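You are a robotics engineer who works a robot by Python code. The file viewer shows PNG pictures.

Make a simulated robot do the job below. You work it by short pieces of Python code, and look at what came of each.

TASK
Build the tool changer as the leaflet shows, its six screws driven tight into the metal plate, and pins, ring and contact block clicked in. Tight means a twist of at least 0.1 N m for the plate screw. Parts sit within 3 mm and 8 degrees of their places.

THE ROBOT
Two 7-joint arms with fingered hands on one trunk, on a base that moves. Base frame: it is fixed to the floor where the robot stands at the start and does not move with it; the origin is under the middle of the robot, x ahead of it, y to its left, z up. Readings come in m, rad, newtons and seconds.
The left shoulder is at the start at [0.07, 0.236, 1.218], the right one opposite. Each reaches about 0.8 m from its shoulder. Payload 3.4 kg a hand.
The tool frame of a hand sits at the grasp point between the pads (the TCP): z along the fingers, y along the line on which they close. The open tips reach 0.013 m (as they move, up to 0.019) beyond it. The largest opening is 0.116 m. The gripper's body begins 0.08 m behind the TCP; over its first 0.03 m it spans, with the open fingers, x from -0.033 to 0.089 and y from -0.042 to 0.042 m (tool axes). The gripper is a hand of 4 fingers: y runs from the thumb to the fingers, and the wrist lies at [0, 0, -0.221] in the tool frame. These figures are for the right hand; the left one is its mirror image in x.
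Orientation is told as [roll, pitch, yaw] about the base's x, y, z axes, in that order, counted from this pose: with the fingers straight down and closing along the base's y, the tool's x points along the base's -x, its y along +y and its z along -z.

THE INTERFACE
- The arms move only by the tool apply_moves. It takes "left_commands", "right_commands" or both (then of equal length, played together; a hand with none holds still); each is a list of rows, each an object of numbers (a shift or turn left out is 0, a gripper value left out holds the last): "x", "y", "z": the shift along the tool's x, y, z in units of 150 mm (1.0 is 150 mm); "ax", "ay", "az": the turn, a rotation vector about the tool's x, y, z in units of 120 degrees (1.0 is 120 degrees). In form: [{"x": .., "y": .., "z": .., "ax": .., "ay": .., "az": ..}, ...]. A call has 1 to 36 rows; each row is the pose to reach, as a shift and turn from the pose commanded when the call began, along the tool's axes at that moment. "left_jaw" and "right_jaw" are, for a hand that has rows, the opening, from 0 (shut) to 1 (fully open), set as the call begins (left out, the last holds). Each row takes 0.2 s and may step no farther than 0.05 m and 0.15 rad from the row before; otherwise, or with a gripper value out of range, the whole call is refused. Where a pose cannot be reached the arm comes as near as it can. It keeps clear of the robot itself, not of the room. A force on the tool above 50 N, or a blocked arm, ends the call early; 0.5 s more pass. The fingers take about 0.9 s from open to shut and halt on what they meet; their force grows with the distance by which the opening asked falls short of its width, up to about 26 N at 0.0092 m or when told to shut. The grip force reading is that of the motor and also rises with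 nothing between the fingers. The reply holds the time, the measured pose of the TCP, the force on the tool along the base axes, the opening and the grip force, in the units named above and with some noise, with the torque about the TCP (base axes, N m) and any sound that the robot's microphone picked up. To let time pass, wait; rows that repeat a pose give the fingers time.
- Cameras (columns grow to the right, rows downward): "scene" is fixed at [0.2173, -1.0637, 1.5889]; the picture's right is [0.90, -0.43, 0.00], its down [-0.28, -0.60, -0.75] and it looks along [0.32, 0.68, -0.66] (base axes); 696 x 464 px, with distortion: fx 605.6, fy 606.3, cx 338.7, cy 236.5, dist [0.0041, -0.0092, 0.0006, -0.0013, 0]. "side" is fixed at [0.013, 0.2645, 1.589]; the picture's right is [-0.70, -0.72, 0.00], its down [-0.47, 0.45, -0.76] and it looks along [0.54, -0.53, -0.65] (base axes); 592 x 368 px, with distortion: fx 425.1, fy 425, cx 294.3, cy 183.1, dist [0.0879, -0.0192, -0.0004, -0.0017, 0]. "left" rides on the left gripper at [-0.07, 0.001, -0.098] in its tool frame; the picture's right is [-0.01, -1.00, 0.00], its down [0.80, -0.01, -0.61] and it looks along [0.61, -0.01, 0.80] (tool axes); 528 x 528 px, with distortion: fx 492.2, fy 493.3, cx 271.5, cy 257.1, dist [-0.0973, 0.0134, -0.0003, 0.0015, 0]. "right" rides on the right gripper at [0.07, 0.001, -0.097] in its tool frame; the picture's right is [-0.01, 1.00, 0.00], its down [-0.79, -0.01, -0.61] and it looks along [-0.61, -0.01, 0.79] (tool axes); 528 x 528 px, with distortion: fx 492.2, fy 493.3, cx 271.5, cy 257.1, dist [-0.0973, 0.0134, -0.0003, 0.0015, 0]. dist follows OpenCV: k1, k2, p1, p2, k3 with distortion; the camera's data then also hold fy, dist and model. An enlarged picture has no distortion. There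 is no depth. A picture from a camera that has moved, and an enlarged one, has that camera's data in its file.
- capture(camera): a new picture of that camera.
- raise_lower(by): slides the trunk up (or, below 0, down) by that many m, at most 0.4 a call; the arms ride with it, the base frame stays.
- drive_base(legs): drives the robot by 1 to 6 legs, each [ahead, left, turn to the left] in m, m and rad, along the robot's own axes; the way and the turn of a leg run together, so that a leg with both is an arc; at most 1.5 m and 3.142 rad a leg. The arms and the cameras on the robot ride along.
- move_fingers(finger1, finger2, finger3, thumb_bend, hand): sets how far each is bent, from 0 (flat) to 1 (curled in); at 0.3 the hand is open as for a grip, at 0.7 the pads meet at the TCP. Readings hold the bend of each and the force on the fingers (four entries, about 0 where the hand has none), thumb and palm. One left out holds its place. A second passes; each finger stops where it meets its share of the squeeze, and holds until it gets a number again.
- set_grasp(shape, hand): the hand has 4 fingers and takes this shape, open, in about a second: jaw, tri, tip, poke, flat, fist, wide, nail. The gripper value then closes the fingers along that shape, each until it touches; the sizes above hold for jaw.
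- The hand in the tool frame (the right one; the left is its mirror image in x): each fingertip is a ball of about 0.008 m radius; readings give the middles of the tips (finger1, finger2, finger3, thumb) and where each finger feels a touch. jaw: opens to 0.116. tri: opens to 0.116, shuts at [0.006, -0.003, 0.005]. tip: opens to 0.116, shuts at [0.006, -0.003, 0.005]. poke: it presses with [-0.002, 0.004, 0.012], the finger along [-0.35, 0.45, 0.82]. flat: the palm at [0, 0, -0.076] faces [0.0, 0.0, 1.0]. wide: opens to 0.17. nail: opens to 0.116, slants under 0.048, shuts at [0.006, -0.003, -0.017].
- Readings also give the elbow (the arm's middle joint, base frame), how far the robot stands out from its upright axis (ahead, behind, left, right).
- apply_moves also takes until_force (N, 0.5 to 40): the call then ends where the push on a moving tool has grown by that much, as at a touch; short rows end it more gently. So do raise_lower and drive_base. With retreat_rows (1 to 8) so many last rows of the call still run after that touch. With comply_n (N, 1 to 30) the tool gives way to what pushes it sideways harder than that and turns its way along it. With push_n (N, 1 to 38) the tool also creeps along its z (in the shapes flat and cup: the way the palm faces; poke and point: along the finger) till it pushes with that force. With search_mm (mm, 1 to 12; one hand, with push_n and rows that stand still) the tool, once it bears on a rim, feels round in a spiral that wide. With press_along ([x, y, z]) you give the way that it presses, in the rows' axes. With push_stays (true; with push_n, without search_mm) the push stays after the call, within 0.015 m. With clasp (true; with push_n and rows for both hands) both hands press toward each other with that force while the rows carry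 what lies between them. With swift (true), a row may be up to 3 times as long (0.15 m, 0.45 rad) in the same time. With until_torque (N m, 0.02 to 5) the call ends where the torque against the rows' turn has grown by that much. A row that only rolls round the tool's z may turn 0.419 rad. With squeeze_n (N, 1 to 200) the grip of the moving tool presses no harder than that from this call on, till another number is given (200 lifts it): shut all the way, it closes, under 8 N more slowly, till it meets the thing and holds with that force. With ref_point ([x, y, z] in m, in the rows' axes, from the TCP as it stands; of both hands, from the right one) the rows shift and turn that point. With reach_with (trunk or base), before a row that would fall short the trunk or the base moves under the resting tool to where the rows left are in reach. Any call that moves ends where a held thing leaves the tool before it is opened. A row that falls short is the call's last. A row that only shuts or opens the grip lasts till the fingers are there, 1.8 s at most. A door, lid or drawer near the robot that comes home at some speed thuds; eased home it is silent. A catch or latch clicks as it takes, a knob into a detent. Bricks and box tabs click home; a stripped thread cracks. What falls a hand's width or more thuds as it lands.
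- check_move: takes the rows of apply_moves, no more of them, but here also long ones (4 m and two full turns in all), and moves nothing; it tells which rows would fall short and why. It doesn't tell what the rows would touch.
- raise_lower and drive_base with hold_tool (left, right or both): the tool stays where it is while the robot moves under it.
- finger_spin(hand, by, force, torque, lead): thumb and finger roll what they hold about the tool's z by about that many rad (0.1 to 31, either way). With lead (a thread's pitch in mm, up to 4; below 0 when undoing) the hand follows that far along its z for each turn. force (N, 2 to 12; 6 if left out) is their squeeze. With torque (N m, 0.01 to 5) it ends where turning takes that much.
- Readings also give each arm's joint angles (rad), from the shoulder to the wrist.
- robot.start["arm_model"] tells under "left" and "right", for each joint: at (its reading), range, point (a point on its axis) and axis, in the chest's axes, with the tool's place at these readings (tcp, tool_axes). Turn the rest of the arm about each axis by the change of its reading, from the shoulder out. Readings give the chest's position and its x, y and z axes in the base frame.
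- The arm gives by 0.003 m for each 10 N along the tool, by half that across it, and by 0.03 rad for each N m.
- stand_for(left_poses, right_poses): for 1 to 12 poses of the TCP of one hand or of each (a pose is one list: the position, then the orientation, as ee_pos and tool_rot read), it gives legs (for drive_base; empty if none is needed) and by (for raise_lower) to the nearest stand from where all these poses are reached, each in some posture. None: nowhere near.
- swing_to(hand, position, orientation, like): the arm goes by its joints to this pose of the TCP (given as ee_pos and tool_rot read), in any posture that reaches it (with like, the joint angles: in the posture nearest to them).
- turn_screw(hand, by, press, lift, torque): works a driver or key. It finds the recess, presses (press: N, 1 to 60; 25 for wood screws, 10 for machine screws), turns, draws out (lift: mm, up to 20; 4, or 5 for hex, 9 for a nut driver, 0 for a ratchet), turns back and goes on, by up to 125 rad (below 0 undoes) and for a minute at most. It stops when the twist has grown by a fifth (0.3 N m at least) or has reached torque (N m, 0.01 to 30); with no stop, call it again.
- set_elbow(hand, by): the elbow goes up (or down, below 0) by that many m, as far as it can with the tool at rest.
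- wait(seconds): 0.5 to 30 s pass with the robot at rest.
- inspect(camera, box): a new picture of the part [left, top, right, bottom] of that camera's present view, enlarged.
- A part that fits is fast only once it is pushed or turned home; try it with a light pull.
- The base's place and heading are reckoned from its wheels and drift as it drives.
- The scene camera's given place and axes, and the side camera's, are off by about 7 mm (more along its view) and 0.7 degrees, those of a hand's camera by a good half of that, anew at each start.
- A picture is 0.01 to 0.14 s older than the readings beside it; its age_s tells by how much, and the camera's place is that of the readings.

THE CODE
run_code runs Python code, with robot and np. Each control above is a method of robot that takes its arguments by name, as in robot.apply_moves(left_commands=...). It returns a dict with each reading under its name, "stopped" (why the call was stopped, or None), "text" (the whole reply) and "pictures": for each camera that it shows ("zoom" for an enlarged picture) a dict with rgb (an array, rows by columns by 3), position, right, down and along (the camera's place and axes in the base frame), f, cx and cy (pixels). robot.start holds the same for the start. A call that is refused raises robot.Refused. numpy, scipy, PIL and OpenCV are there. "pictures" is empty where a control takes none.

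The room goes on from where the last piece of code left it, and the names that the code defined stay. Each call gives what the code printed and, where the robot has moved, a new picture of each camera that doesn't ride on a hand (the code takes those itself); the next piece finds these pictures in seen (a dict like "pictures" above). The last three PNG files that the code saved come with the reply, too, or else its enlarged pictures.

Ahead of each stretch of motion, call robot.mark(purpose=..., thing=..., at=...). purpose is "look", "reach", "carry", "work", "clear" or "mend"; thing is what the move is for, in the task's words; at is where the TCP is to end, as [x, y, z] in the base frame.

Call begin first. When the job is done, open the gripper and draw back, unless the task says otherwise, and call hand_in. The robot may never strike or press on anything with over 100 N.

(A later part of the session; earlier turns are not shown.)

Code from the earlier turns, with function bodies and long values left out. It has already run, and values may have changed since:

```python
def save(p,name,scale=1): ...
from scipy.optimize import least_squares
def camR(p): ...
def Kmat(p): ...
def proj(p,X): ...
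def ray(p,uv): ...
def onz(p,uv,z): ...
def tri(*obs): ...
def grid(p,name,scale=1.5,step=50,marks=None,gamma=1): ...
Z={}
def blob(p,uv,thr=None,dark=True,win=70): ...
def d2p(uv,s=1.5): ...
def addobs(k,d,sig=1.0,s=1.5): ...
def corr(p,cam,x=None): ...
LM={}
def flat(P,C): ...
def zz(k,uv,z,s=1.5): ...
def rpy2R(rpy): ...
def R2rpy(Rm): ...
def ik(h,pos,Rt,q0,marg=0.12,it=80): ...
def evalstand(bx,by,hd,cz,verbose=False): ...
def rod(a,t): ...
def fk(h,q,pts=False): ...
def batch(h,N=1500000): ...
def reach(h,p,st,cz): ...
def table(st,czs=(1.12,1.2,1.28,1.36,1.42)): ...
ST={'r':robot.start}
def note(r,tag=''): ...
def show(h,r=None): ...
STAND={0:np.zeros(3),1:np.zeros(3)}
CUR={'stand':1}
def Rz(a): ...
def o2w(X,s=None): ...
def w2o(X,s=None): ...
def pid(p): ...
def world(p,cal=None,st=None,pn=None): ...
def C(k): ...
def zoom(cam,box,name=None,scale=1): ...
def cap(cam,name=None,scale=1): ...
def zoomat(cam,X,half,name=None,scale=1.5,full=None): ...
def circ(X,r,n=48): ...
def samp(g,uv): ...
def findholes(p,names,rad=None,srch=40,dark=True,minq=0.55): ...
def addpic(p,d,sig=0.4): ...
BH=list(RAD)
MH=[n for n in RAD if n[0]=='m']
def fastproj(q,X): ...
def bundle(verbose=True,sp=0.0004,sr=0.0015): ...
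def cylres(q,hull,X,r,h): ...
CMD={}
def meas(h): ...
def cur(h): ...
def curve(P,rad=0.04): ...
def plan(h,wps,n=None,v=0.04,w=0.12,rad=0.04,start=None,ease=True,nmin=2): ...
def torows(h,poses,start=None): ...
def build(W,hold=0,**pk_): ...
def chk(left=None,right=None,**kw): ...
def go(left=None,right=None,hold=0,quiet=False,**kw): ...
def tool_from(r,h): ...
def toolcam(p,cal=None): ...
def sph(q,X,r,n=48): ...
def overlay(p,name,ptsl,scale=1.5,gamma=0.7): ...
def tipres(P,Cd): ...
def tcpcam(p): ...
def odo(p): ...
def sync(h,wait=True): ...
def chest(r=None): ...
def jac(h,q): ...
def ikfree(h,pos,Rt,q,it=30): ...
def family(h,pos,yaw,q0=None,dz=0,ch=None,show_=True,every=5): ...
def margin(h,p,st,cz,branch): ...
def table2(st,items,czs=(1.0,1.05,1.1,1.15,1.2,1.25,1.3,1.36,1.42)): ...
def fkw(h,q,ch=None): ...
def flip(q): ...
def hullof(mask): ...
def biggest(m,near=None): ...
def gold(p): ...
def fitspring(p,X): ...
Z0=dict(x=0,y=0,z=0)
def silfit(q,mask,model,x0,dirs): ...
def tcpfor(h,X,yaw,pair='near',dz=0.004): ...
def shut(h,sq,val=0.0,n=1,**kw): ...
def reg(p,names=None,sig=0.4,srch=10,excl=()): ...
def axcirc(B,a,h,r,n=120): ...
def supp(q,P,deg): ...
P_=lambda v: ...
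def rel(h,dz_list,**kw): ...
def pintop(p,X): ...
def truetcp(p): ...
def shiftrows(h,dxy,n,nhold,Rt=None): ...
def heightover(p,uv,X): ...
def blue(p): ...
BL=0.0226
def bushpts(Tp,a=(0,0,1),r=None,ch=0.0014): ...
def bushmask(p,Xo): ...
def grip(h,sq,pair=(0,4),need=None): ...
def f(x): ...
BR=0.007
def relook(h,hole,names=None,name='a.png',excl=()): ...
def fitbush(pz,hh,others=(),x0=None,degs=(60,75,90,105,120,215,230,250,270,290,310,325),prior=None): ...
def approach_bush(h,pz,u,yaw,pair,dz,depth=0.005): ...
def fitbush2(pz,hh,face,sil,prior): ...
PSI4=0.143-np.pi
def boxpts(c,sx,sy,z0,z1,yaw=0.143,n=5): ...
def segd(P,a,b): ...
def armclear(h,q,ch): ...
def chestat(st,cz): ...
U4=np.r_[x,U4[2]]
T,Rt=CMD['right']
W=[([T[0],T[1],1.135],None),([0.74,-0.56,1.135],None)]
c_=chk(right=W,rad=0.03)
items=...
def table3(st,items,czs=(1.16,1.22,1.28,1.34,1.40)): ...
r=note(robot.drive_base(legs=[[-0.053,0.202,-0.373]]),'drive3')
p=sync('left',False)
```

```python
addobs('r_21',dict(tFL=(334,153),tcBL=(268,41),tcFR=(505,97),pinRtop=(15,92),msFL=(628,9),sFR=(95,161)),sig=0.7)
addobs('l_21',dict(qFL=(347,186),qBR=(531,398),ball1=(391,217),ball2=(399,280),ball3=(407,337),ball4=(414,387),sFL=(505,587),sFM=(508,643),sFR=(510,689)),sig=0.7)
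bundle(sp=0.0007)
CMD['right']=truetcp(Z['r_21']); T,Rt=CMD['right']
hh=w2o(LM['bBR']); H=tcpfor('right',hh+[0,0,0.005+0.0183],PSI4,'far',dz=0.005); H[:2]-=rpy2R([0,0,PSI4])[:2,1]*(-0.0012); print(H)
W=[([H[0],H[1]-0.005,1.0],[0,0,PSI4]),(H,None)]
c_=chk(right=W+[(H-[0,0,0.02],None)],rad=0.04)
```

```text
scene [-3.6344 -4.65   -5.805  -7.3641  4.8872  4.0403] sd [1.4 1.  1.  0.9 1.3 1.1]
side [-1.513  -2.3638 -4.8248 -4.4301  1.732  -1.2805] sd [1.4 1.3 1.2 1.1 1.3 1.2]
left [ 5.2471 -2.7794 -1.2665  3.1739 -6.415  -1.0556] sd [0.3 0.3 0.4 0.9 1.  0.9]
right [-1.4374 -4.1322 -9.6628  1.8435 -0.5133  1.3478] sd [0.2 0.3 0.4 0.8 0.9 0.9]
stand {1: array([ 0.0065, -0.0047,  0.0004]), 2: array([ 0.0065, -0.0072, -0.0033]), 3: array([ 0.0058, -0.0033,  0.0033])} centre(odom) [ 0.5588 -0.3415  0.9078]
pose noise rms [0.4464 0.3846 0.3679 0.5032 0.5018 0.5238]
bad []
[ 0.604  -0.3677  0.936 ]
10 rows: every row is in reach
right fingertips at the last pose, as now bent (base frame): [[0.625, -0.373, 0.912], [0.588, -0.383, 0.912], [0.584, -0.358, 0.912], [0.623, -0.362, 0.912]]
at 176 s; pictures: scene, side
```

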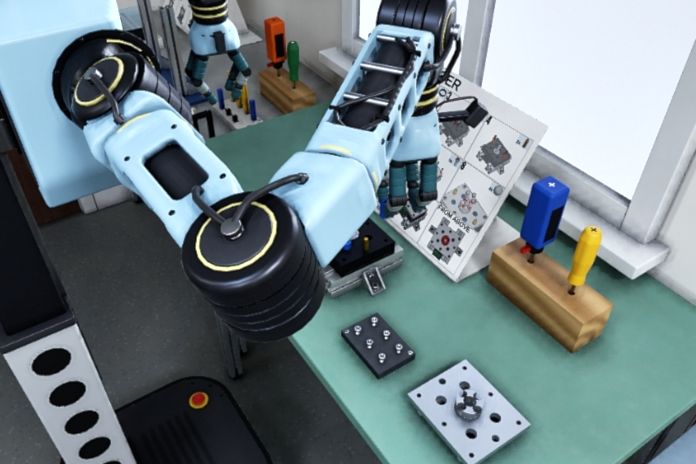

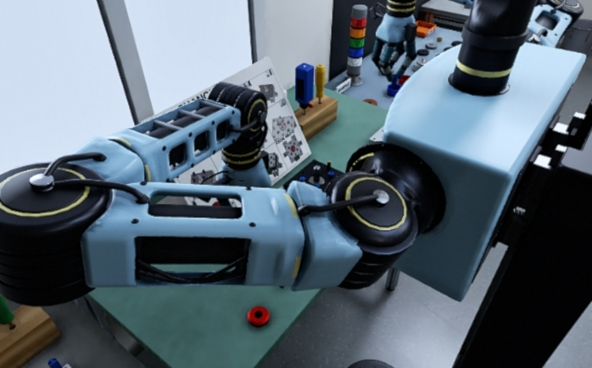

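```python
import inspect as _I
print(W,H,hh,PSI4)
print(CMD)
print(chk(right=W,rad=0.04))
print(sorted(LM.keys()))
print(list(Z.keys()))
```

```text
[([np.float64(0.6039754973066502), np.float64(-0.3726741691042906), 1.0], [0, 0, -2.9985926535897933]), (array([ 0.604 , -0.3677,  0.936 ]), None)] [ 0.604  -0.3677  0.936 ] [ 0.585  -0.3692  0.9077] -2.9985926535897933
{'left': (array([ 0.4426, -0.039 ,  1.0598]), array([[ 0.0161, -0.9999, -0.0035],
       [-0.9999, -0.0161, -0.002 ],
       [ 0.0019,  0.0035, -1.    ]])), 'right': (array([ 0.5285, -0.5525,  1.1341]), array([[ 0.9728, -0.2316, -0.0009],
       [-0.2316, -0.9728, -0.0015],
       [-0.0005,  0.0017, -1.    ]]))}
10 rows: every row is in reach
right fingertips at the last pose, as now bent (base frame): [[0.625, -0.373, 0.932], [0.588, -0.383, 0.932], [0.584, -0.358, 0.932], [0.623, -0.362, 0.932]]
{'stopped': None, 'text': 'every row is in reach\nright fingertips at the last pose, as now bent (base frame): [[0.625, -0.373, 0.932], [0.588, -0.383, 0.932], [0.584, -0.358, 0.932], [0.623, -0.362, 0.932]]', 'every row is in reach': '', 'right fingertips at the last pose, as now bent (base frame)': [[0.625, -0.373, 0.932], [0.588, -0.383, 0.932], [0.584, -0.358, 0.932], [0.623, -0.362, 0.932]], 'pictures': {}}
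['bBL', 'bBR', 'bFL', 'bFR', 'ball1', 'ball2', 'ball3', 'ball4', 'c', 'eHole', 'eTop', 'g1', 'g2', 'g3', 'g4', 'hBL', 'hBM', 'hBR', 'hFL', 'hFM', 'hFR', 'k1', 'k2', 'k3', 'k4', 'mbBL', 'mbFL', 'mbFR', 'mpL', 'mpR', 'msBL', 'msBM', 'msBR', 'msFL', 'msFM', 'pL', 'pR', 'pin1', 'pin2', 'pinLtop', 'pinRtop', 'pisTop', 'qBR', 'qFL', 'qcFL', 'qcFR', 'ring', 'rodTop', 'sBL', 'sBM', 'sBR', 'sFL', 'sFM', 'sFR', 'spring', 'tBR', 'tFL', 'tbFL', 'tbFR', 'tcBL', 'tcBR', 'tcFL', 'tcFR', 'u1', 'u2', 'u3', 'wBRt', 'wFLb', 'wFLt', 'wFRb', 'wFRt', 'yHole', 'yTop']
['sc_base', 'si_base', 'r_base', 'sc_scr', 'si_scr', 'r_scr', 'sc_tool', 'si_tool', 'r_tool', 'sc_tray', 'si_tray', 'l_tray', 'sc_plate', 'sc_misc', 'si_misc', 'r_misc', 'sc_col', 'sc_green', 'si_pis', 'sc_0', 'si_0', 'r_0', 'l_0', 'sc_spr', 'sc_legs', 'si_legs', 'r_1', 'l_1', 'k1', 'k2', 'l_1b', 'l_1c', 'r_1b', 'si_gr', 'r_2', 'l_2', 'r_2b', 'l_2b', 'l_2c', 'r_2f', 'l_2f', 'r_3', 'k3', 'k4', 'r_4', 'r_5', 'k5', 'r_6', 'k6', 'l_3', 'l_3b', 'k7', 'r_7', 'l_3c', 'l_4', 'r_8', 'sc_8', 'k8', 'k9', 'k10', 'l_5', 'r_9', 'sc_9', 'l_6', 'l_6b', 'r_10', 'k11', 'k12', 'l_7', 'sc_10', 'l_8', 'sc_11', 'l_9', 'r_11', 'sc_12', 'l_9b', 'k13', 'k14', 'k15', 'sc_13', 'l_10', 'sc_14', 'l_11', 'r_12', 'sc_15', 'l_11b', 'k16', 'k17', 'k18', 'sc_16', 'l_12', 'r_13', 'l_13', 'k19', 'r_14', 'l_14', 'si_14', 'r_14b', 'k20', 'k21', 'k22', 'r_15', 'l_15', 'r_16', 'l_16', 'r_16b', 'k23', 'sc_17', 'r_18', 'l_18', 'k24', 'l_18b', 'k25', 'r_19', 'r_19b', 'r_20', 'r_21', 'l_21']
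at 176 s; pictures: scene, side
```

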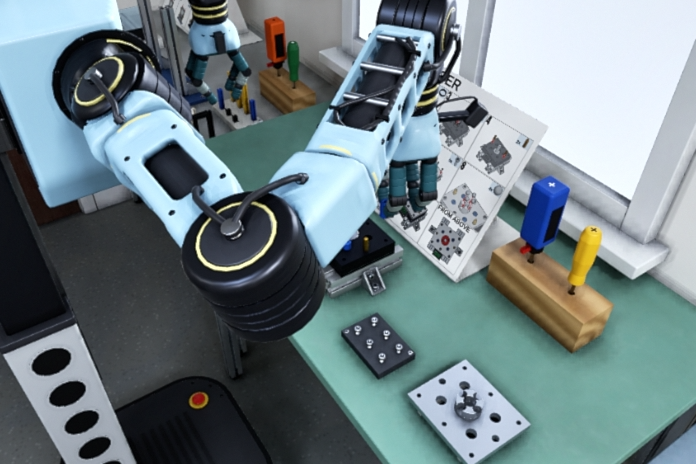

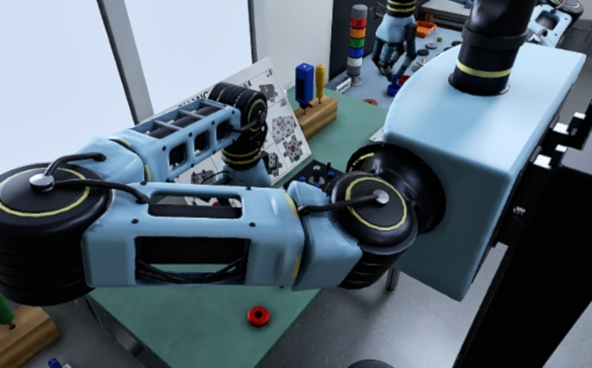

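```python
print({k:np.round(w2o(v),4).tolist() for k,v in LM.items()})
```

```text
{'bBL': [0.5763, -0.3077, 0.9078], 'bBR': [0.585, -0.3692, 0.9077], 'bFL': [0.5327, -0.3139, 0.9078], 'bFR': [0.5413, -0.3753, 0.9078], 'ball1': [0.4428, -0.107, 0.8508], 'ball2': [0.4473, -0.1387, 0.8505], 'ball3': [0.4519, -0.1706, 0.8504], 'ball4': [0.4562, -0.2024, 0.8507], 'eHole': [0.7989, -0.538, 0.9101], 'eTop': [0.7972, -0.5381, 1.0661], 'hBL': [0.5277, -0.5056, 0.8646], 'hBM': [0.5321, -0.5374, 0.8645], 'hBR': [0.5367, -0.569, 0.8646], 'hFL': [0.4957, -0.5102, 0.8648], 'hFM': [0.5004, -0.5419, 0.8645], 'hFR': [0.5048, -0.5737, 0.8647], 'mbBL': [0.5871, -0.6703, 0.8639], 'mbFL': [0.5434, -0.6765, 0.8638], 'mbFR': [0.552, -0.7381, 0.8636], 'mpL': [0.562, -0.6506, 0.8638], 'mpR': [0.5771, -0.7578, 0.8636], 'msBL': [0.6047, -0.6445, 0.8639], 'msBM': [0.6123, -0.6981, 0.8638], 'msBR': [0.6198, -0.7517, 0.8636], 'msFL': [0.5194, -0.6566, 0.8638], 'msFM': [0.5269, -0.7103, 0.8636], 'pL': [0.5513, -0.288, 0.9078], 'pR': [0.5664, -0.3951, 0.9077], 'pin2': [0.4966, -0.1724, 0.8794], 'qBR': [0.5191, -0.2096, 0.8489], 'qFL': [0.4238, -0.0934, 0.8489], 'qcFL': [0.4172, -0.0883, 0.8481], 'qcFR': [0.4366, -0.2274, 0.848], 'ring': [0.4001, -0.0088, 0.8505], 'sBL': [0.594, -0.282, 0.9078], 'sBM': [0.6015, -0.3355, 0.9078], 'sBR': [0.609, -0.3891, 0.9077], 'sFL': [0.5086, -0.294, 0.9078], 'sFM': [0.5162, -0.3475, 0.9078], 'sFR': [0.5238, -0.4011, 0.9078], 'spring': [0.7154, -0.5765, 0.8443], 'tBR': [0.5511, -0.5793, 0.8539], 'tFL': [0.4811, -0.5003, 0.8539], 'tbFL': [0.4745, -0.4953, 0.8399], 'tbFR': [0.4886, -0.5941, 0.8395], 'tcBL': [0.5437, -0.4852, 0.8534], 'tcBR': [0.5577, -0.5845, 0.8534], 'tcFL': [0.4746, -0.4952, 0.8533], 'tcFR': [0.4884, -0.594, 0.8536], 'u1': [0.5899, -0.477, 0.8624], 'u2':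 [0.587, -0.5434, 0.8624], 'wBRt': [0.8526, -0.6693, 0.9096], 'wFLb': [0.7576, -0.4908, 0.8396], 'wFLt': [0.7575, -0.4907, 0.9095], 'wFRb': [0.7839, -0.6789, 0.8398], 'wFRt': [0.7839, -0.6788, 0.9094], 'yHole': [0.8112, -0.6221, 0.9097], 'yTop': [0.8132, -0.6196, 1.0361], 'pisTop': [0.5447, 0.0426, 0.8922], 'u3': [0.4389, -0.3846, 0.8624], 'g1': [0.7662, 0.1375, 0.8647], 'g2': [0.761, 0.1327, 0.8649], 'g3': [0.7827, 0.1202, 0.8649], 'g4': [0.7777, 0.1153, 0.8648], 'pin1': [0.4898, -0.1245, 0.8793], 'c': [0.5588, -0.3415, 0.9078], 'pinLtop': [0.5521, -0.2893, 0.9327], 'rodTop': [0.5591, -0.341, 0.9477], 'pinRtop': [0.5664, -0.3948, 0.9326], 'k1': [0.4789, -0.3372, 0.8976], 'k2': [0.4919, -0.3354, 0.8975], 'k3': [0.4958, -0.366, 0.8972], 'k4': [0.4828, -0.3684, 0.898]}
at 176 s; pictures: none, as the robot has not moved
```

```python
robot.mark(purpose='carry',thing='bushing',at=[float(v) for v in H])
r=go(right=W,rad=0.04)
p=sync('right'); Z['r_22']=p
LMo=lambda n:w2o(LM[n])
grid(p,'a.png',marks=proj(C(p),[LM[n] for n in BH+['rodTop','pinRtop','pinLtop']]),gamma=0.6)
pz=zoomat('right',o2w(hh+[0,0,0.014]),0.022,full=p); grid(pz,'b.png',gamma=0.6)
pl=cap('left'); grid(pl,'c.png',marks=proj(C(pl),[LM[n] for n in BH+['rodTop','pinRtop','pinLtop']]),gamma=0.6)
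```

```text
right t 178.4 stop None pos [ 0.6037 -0.3672  0.9345] rot [ 0.002  0.003 -3.005] F [-0.1, 0.4, 0.7] T [0.03, -0.01, 0.03] w 0.0017 gf 7.9 ff [0.0, 5.9, 6.1, 0.0, 0.0, 0.0]
    right joints allow a turn about the tool's z of: [0.349, -5.585]
    err mm [-0.3  0.5 -1.5] mrad [-1.6 -3.2 -6.4] q [1.655, 0.887, -2.033, 1.913, 1.477, -1.178, 2.618] elb [0.4659, -0.6142, 1.2741] chest z 1.2727
right TCPcam [ 0.6045 -0.3672  0.9342] [-0.0007  0.003  -3.0056] reading [ 0.6037 -0.3672  0.9345] F [0.1, 0.8, 0.0]
at 179 s; pictures: scene, side, a.png, b.png, c.png
```

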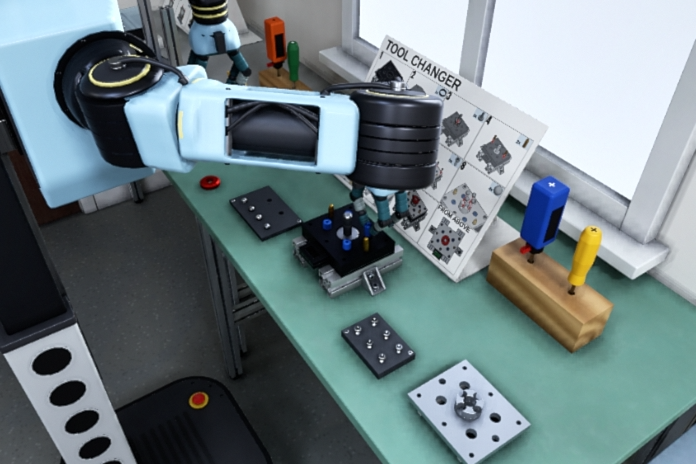

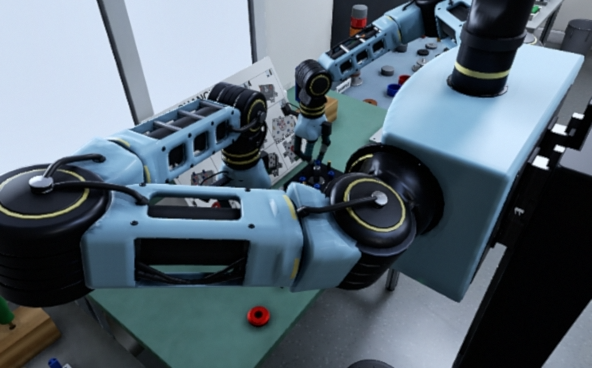

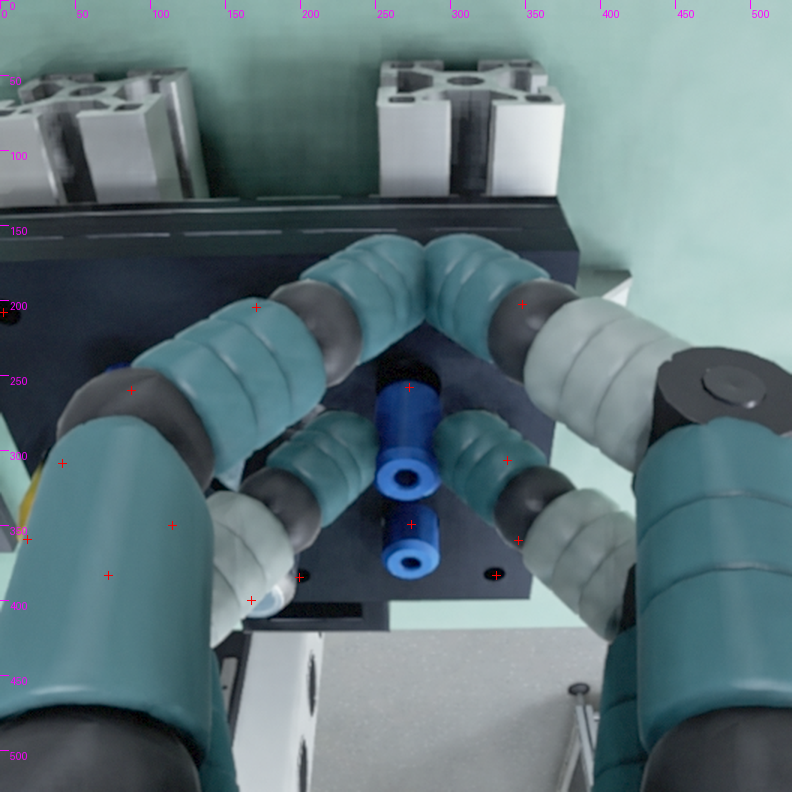

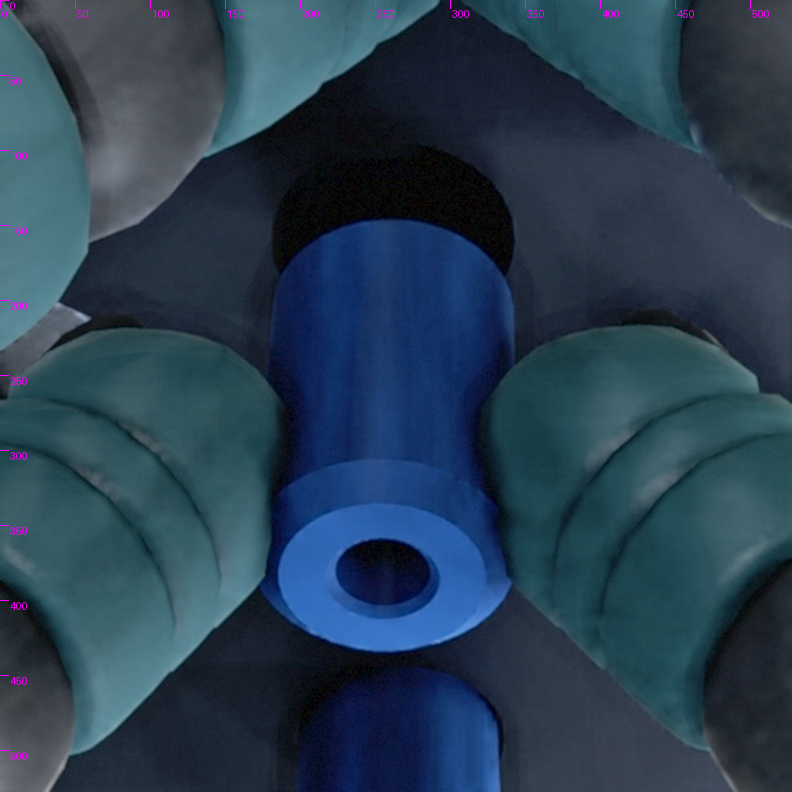

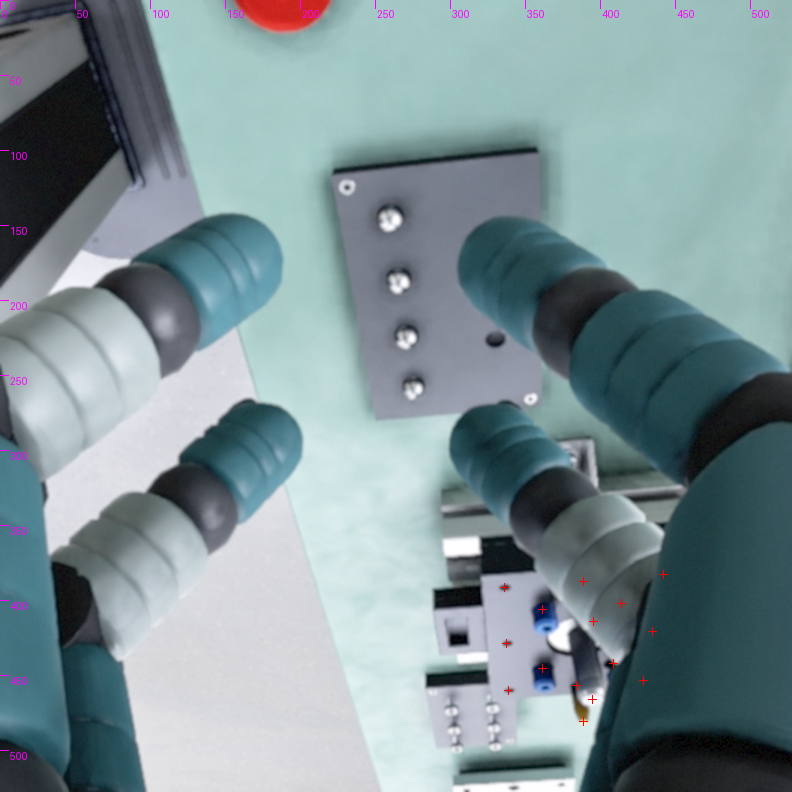

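```python
d=reg(p,['sBL','sFM','sFR'],srch=8)
Z['r_22b']=pz
addobs('r_22b',{},1)
bundle(False,sp=0.0007)
CMD['right']=truetcp(p); T,Rt=CMD['right']; print(T,R2rpy(Rt))
hh=w2o(LM['bBR'])
pr=T+Rt@np.array([-0.0196,-0.0012,0.0]); print(pr)
top,Bm=fitbush2(pz,hh,(278,487,503,648),{270:219,0:514,180:272},(pr,np.array([0.001,0.001,0.001])))
print(Rt.T@(top-T),BL,BR)
```

```text
right ['sFR']
[ 0.6043 -0.3675  0.9345] [-0.0005  0.0027 -3.0054]
[ 0.5847 -0.369   0.9344]
top [ 0.584  -0.3689  0.9358 -0.0264  0.0239] [ 0.1 -0.2  0.1 -0.4  0.3 -0.7  0.6 -0.7  0.1  1.4] bottom-hole [-0.0005 -0.0005  0.0055]
[-0.0203 -0.0014 -0.0014] 0.0226 0.007
at 179 s; pictures: a.png
```

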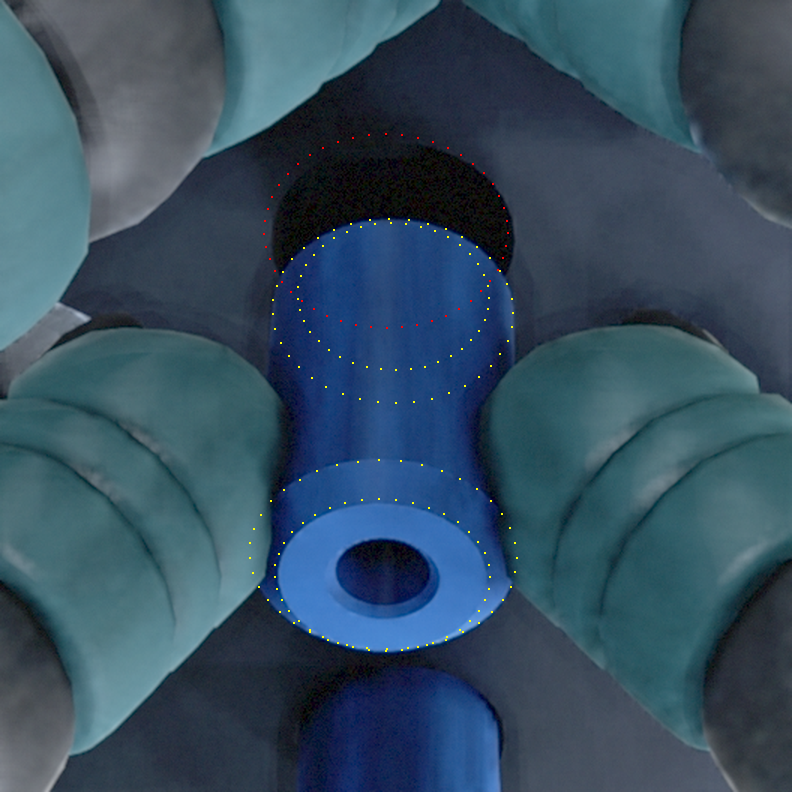

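```python
G=T+np.array([-0.0005,0.0,-0.0145])
robot.mark(purpose='work',thing='bushing',at=[float(v) for v in G])
r=go(right=[(G,None)],v=0.0025,ease=False,until_force=4)
p=sync('right'); pz=zoomat('right',o2w(hh+[0,0,0.008]),0.022,full=p); grid(pz,'b.png',gamma=0.6)
```

```text
right t 180.7 stop None pos [ 0.6028 -0.3676  0.9215] rot [ 0.     0.005 -3.005] F [1.5, 0.5, 0.6] T [0.01, 0.01, -0.02] w 0.0017 gf 8.0 ff [0.0, 6.3, 6.2, 0.0, 0.1, 0.0]
    right joints allow a turn about the tool's z of: [0.349, -5.585]
    err mm [-1.  -0.1  1.5] mrad [-0.2 -2.4  0.4] q [1.627, 0.881, -2.042, 1.902, 1.452, -1.154, 2.625] elb [0.4674, -0.6156, 1.2742] chest z 1.2727
right TCPcam [ 0.6036 -0.3679  0.9223] [ 0.0004  0.0038 -3.003 ] reading [ 0.6028 -0.3679  0.9213] F [1.1, -0.2, 0.2]
at 181 s; pictures: scene, side, b.png
```

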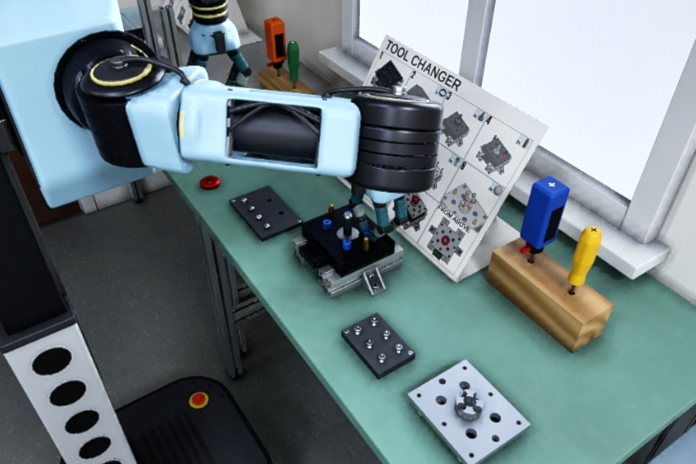

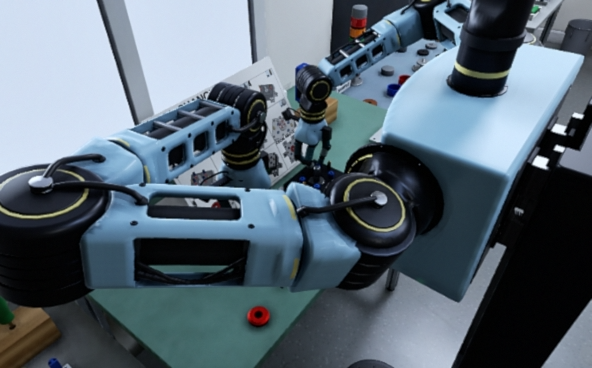

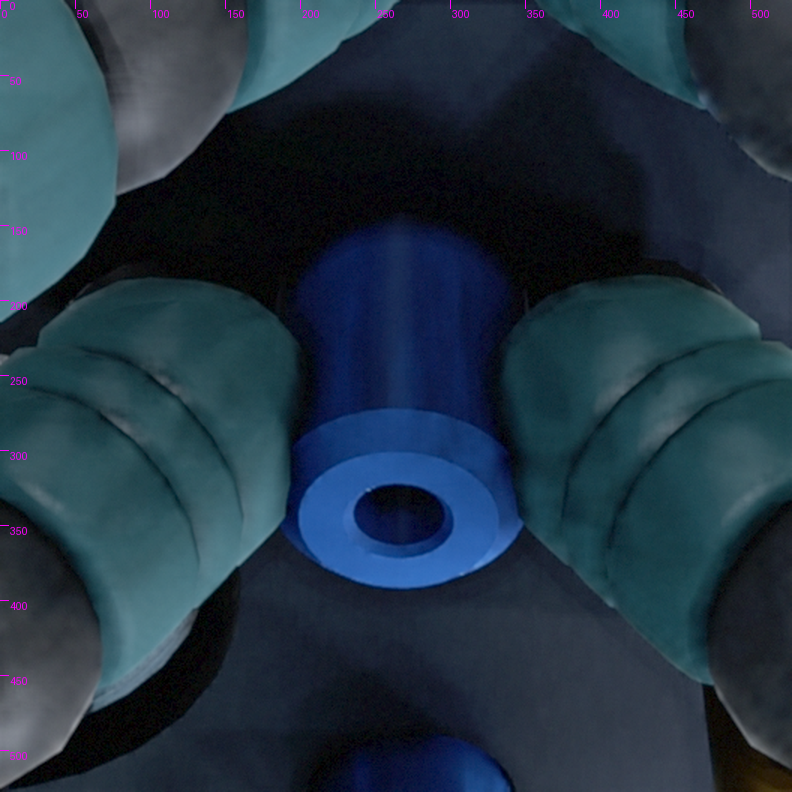

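```python
print(heightover(pz,d2p((399,518)),hh))
T,Rt=CMD['right']
robot.mark(purpose='clear',thing='bushing',at=[float(T[0]),float(T[1]),0.985])
r=note(robot.apply_moves(right_commands=[Z0,Z0]+[dict(z=-d/0.15) for d in (0.008,0.025,0.047,0.063)],right_jaw=0.23)); CMD['right']=None; show('right')
p=sync('right'); Z['r_23']=p; grid(p,'a.png',marks=proj(C(p),[LM[n] for n in BH+['rodTop','pinRtop','pinLtop']]),gamma=0.6)
pz=zoomat('right',o2w(hh+[0,0,0.008]),0.03,full=p); grid(pz,'b.png',gamma=0.6)
ps=zoomat('scene',LM['c']+[0,0,0.01],0.07,'c.png')
```

```text
(np.float64(0.0178), array([-1.7, -0. ]))
right t 183.6 stop None pos [ 0.6034 -0.3679  0.9858] rot [ 0.001  0.008 -3.006] F [-0.3, -0.1, 0.1] T [-0.01, -0.01, 0.01] w 0.0264 gf 0.0 ff [0.0, 0.0, 0.0, 0.0, 0.1, 0.0]
    right joints allow a turn about the tool's z of: [0.349, -5.585]
right TCPcam [ 0.6035 -0.367   0.9856] [-0.0006  0.0035 -3.0028] reading [ 0.6034 -0.368   0.9858] F [-0.4, 0.1, -0.2]
at 184 s; pictures: scene, side, a.png, b.png, c.png
```

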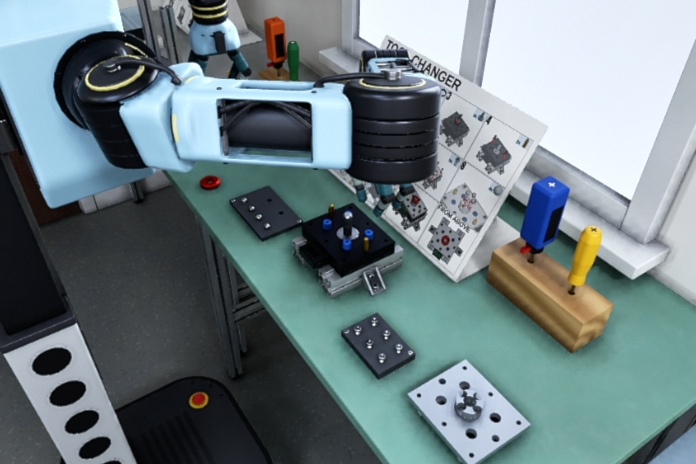

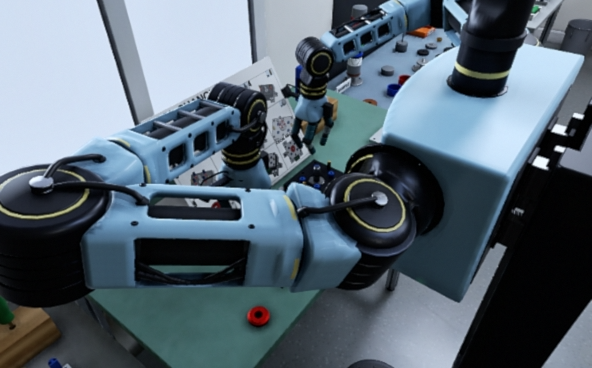

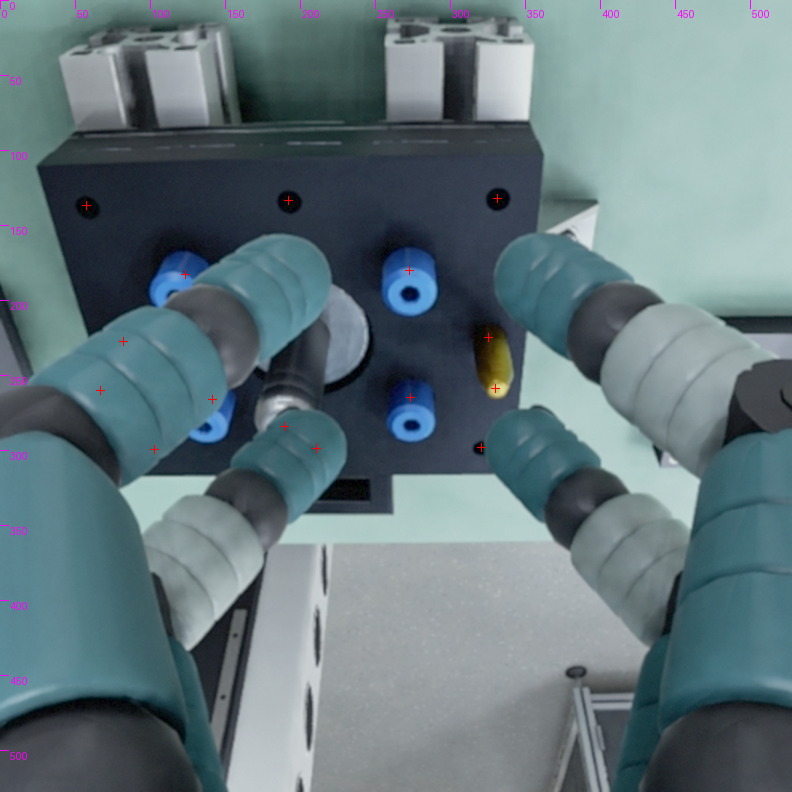

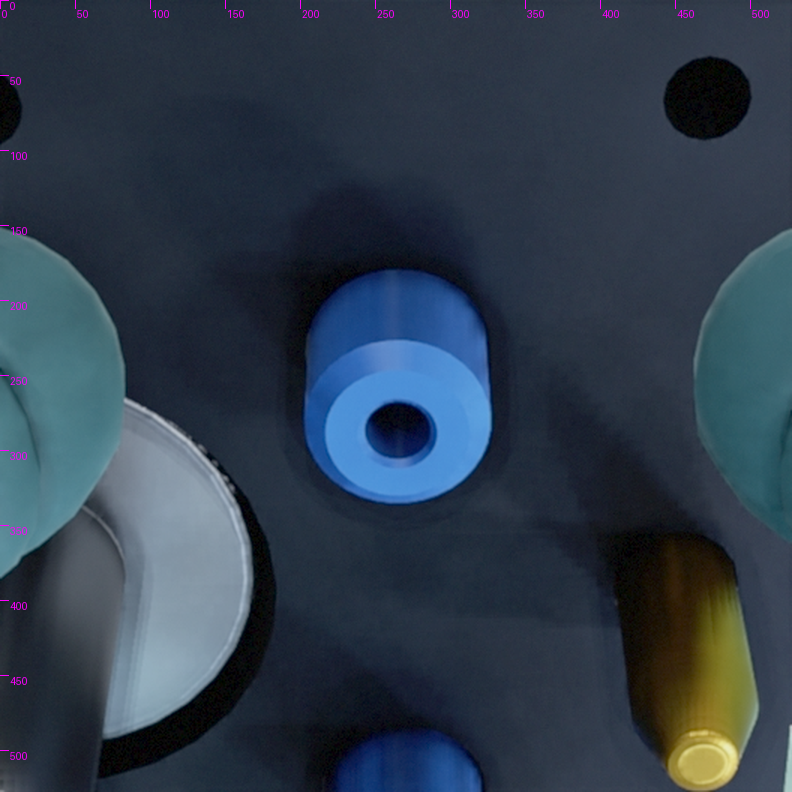

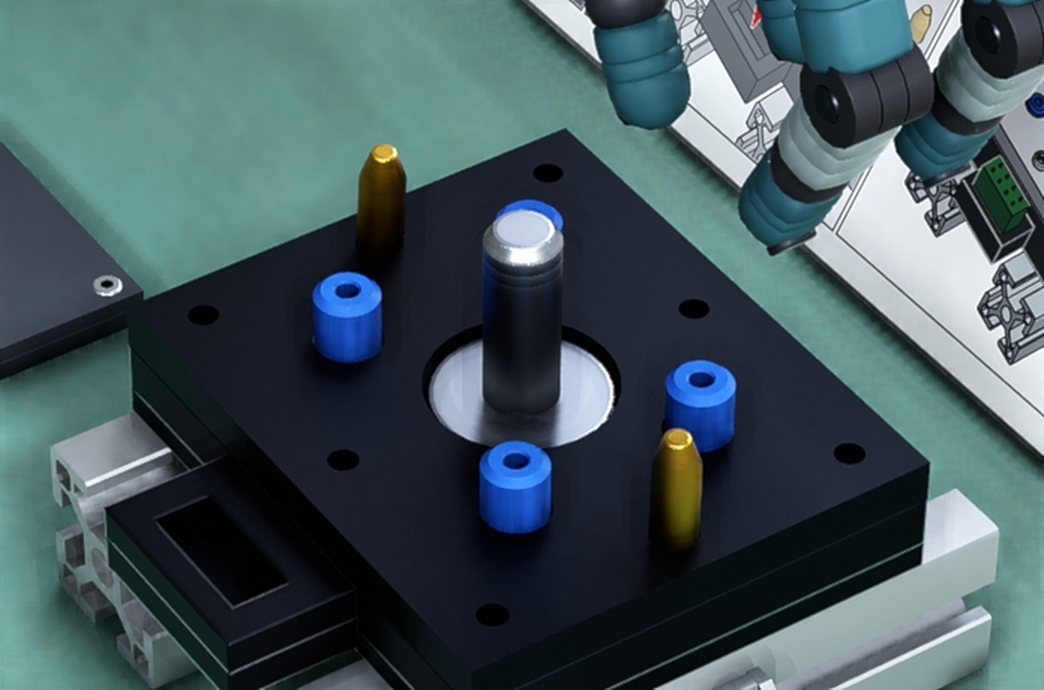

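```python
d=reg(p,['sBL','sBM','sBR'],srch=8); bundle(False,sp=0.0007); hh=w2o(LM['bBR'])
print(heightover(pz,d2p((399,431)),hh))
PC=(LM['mpL']+LM['mpR'])/2; print(w2o(PC))
ps=zoomat('scene',PC+[0,0,0.005],0.07,'a.png'); Z['sc_p1']=ps
ps2=zoomat('scene',PC+[0,0,0.01],0.028); grid(ps2,'b.png'); Z['sc_p2']=ps2
ps3=zoom('scene',[385,150,510,275],'c.png',1.5)
```

```text
right ['sBL', 'sBM', 'sBR']
(np.float64(0.0123), array([-1.2,  0. ]))
[ 0.5698 -0.7039  0.8637]
at 184 s; pictures: a.png, b.png, c.png
```

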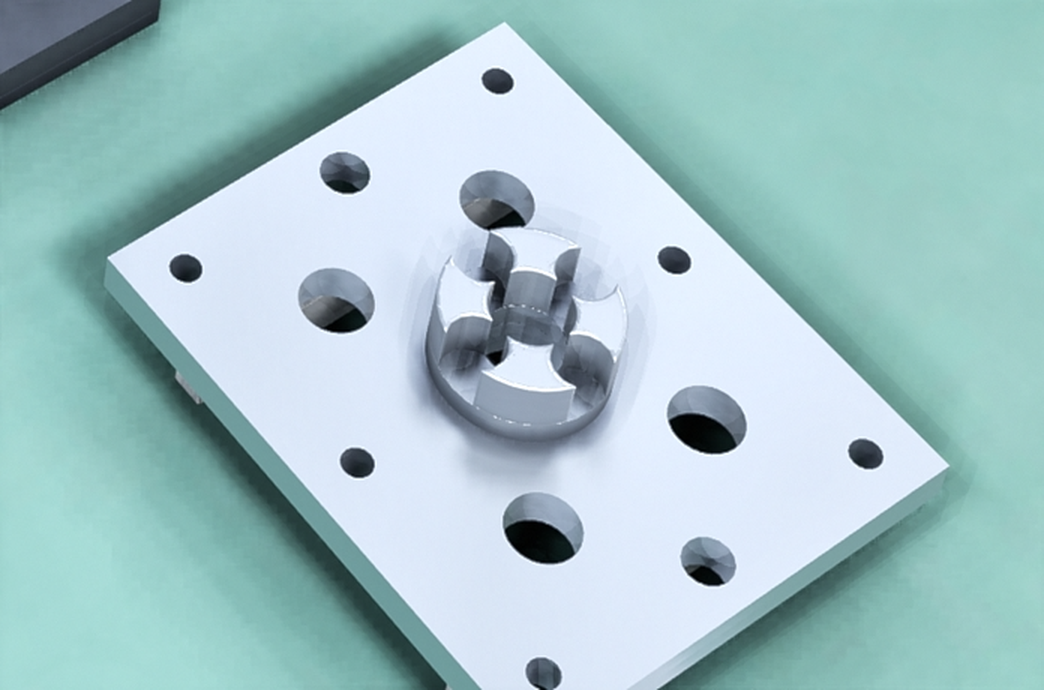

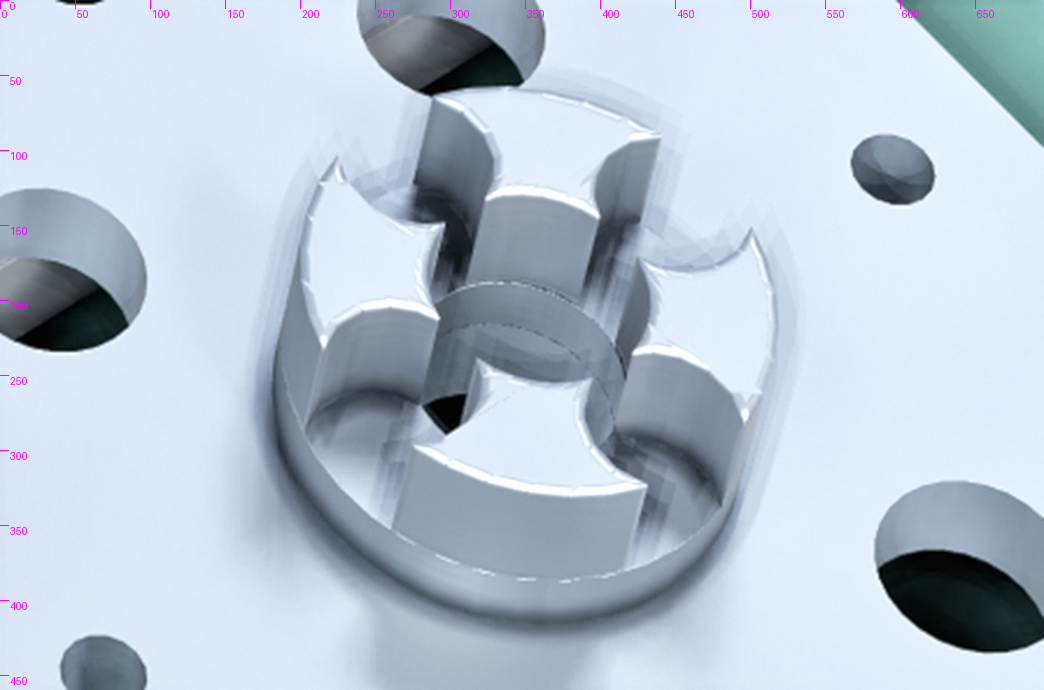

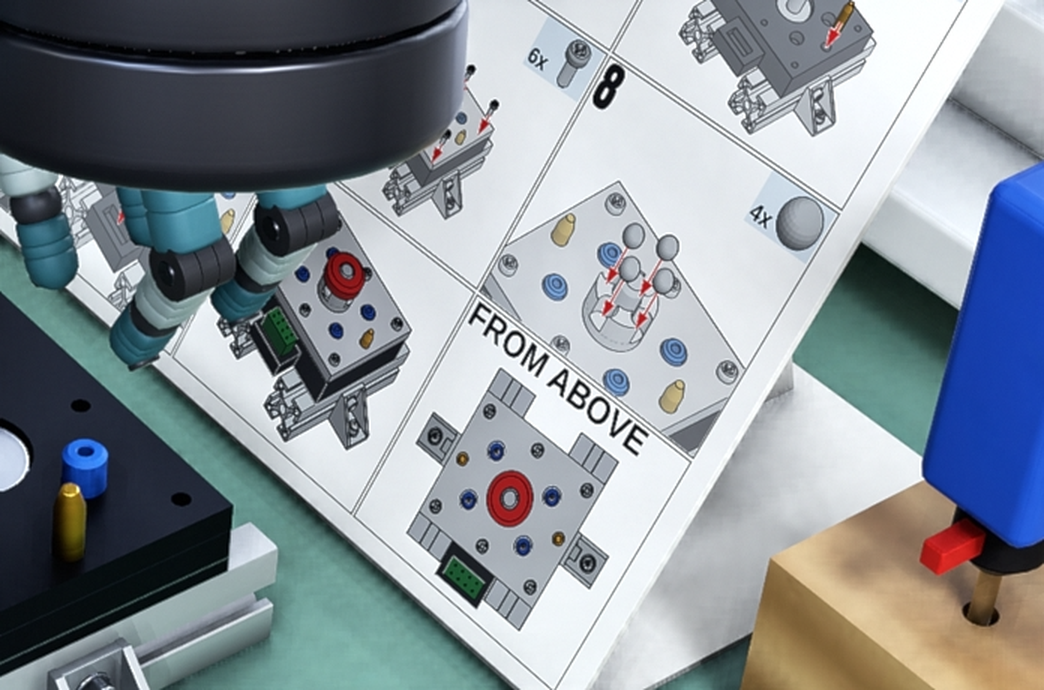

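```python
q=odo(ps2) if False else C(ps2)
def fitcirc(q,pts,ctr,r0,h0):
    uv=np.array([d2p(u) for u in pts])
    s=least_squares(lambda x:[np.linalg.norm(onz(q,u,ctr[2]+x[1])[:2]-ctr[:2])-x[0] for u in uv],[r0,h0],x_scale=1e-3); return s.x,np.round(s.fun*1000,1)
print('top',fitcirc(q,[(430,97),(510,88),(660,135),(752,232),(773,310),(745,420),(645,487),(540,495),(415,445),(325,345),(303,260),(338,160)],PC,0.02,0.018))
print('floor',fitcirc(q,[(310,445),(390,528),(550,580),(722,505),(280,370)],PC,0.02,0.006))
print('foot',fitcirc(q,[(300,505),(400,590),(550,625),(680,575),(272,400)],PC,0.02,0.0))
print('bore top',fitcirc(q,[(487,200),(540,194),(598,217),(640,262),(635,352),(590,380),(477,362),(438,320),(443,225)],PC,0.009,0.018))
Mb=Rz(0.143)
for u in [(430,97),(660,135),(752,232),(745,420),(645,487),(415,445),(325,345),(338,160),(487,200),(598,217),(640,262),(635,352),(590,380),(477,362),(438,320),(443,225),(497,165),(595,190),(390,308),(680,352)]:
    X=w2o(onz(q,d2p(u),PC[2]+0.018))-w2o(PC); print(u,np.round(Mb.T@X*1000,1))
a=w2o(LM['mpL'])-w2o(LM['mpR']); b=w2o(LM['pL'])-w2o(LM['pR']); print(np.arctan2(-a[0],a[1]),np.arctan2(-b[0],b[1]))
print(ST['r']['right_fingertips'],ST['r']['right_ee_pos'])
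```

```text
top (array([0.0189, 0.0181]), array([ 0.1,  0.1,  0.2,  0.1, -0.1,  0.2,  0.3,  0.3, -0.1, -0.4, -0.3, -0.3]))
floor (array([0.0191, 0.0063]), array([-0.1, -0. ,  0.1,  0.1,  0. ]))
foot (array([ 0.0186, -0.0015]), array([ 0.5, -0. , -0.2, -0.2, -0. ]))
bore top (array([0.009, 0.018]), array([-0.3,  0.1,  0.1,  0.2,  0.2,  0. ,  0. , -0.1, -0.1]))
(430, 97) [ 5.2 18.3 18. ]
(660, 135) [18.4  5.2 18. ]
(752, 232) [18.2 -5.7 18. ]
(745, 420) [  5.6 -18.2  18. ]
(645, 487) [ -5.3 -18.4  18. ]
(415, 445) [-17.9  -5.5  18. ]
(325, 345) [-17.7   5.3  18. ]
(338, 160) [-5.2 17.9 18. ]
(487, 200) [ 2.4  8.4 18. ]
(598, 217) [ 8.8  2.2 18. ]
(640, 262) [ 8.7 -2.8 18. ]
(635, 352) [ 2.6 -8.8 18. ]
(590, 380) [-2.2 -8.7 18. ]
(477, 362) [-8.6 -2.5 18. ]
(438, 320) [-8.6  2.1 18. ]
(443, 225) [-2.2  8.6 18. ]
(497, 165) [ 5.3 10.4 18. ]
(595, 190) [10.4  4.3 18. ]
(390, 308) [-11.1   5.1  18. ]
(680, 352) [  5.6 -10.8  18. ]
0.14033912559770048 0.14079916778059748
[[0.0184, 0.0207, 0.0049], [-0.0186, 0.0224, 0.0048], [-0.0193, -0.0209, 0.0059], [0.0193, -0.0216, 0.0061]] [0.6034, -0.368, 0.9858]
at 184 s; pictures: none, as the robot has not moved
```

```python
PSI=0.141-np.pi
pc=w2o(PC); CMD['right']=truetcp(p)
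Hp=pc+[0,0,0.047]
W=[([0.585,-0.56,0.975],[0,0,PSI]),([pc[0],pc[1],0.945],None),(Hp,None)]
c=chk(right=W,rad=0.05)
assert 'every row' in c['text']
robot.mark(purpose='reach',thing='metal plate',at=[float(v) for v in pc+[0,0,0.0175]])
r=go(right=W,rad=0.05,right_jaw=0.38,squeeze_n=200)
p=sync('right'); Z['r_24']=p; grid(p,'a.png',marks=proj(C(p),[LM[n] for n in MH]+[PC+[0,0,0.018]]),gamma=1)
```

```text
12 rows: every row is in reach
right fingertips at the last pose, as now bent (base frame): [[0.593, -0.724, 0.906], [0.556, -0.731, 0.906], [0.549, -0.688, 0.906], [0.587, -0.682, 0.906]]
right t 186.9 stop None pos [ 0.5719 -0.7054  0.9108] rot [ 0.004  0.    -2.994] F [-0.1, 0.2, -0.5] T [-0.03, -0.01, -0.01] w 0.0437 gf 0.1 ff [0.0, 0.1, 0.0, 0.0, 0.0, 0.1]
    right joints allow a turn about the tool's z of: [1.396, -4.538]
    err mm [ 2.1 -1.5  0.1] mrad [-4.  -0.6  6.6] q [1.62, 1.653, -2.049, 1.658, 1.522, -1.141, 1.592] elb [0.2911, -0.7229, 1.2631] chest z 1.2721
right TCPcam [ 0.5723 -0.7059  0.9103] [ 0.0023  0.001  -2.9949] reading [ 0.5719 -0.7054  0.9106] F [0.2, -0.8, -0.1]
at 187 s; pictures: scene, side, a.png
```

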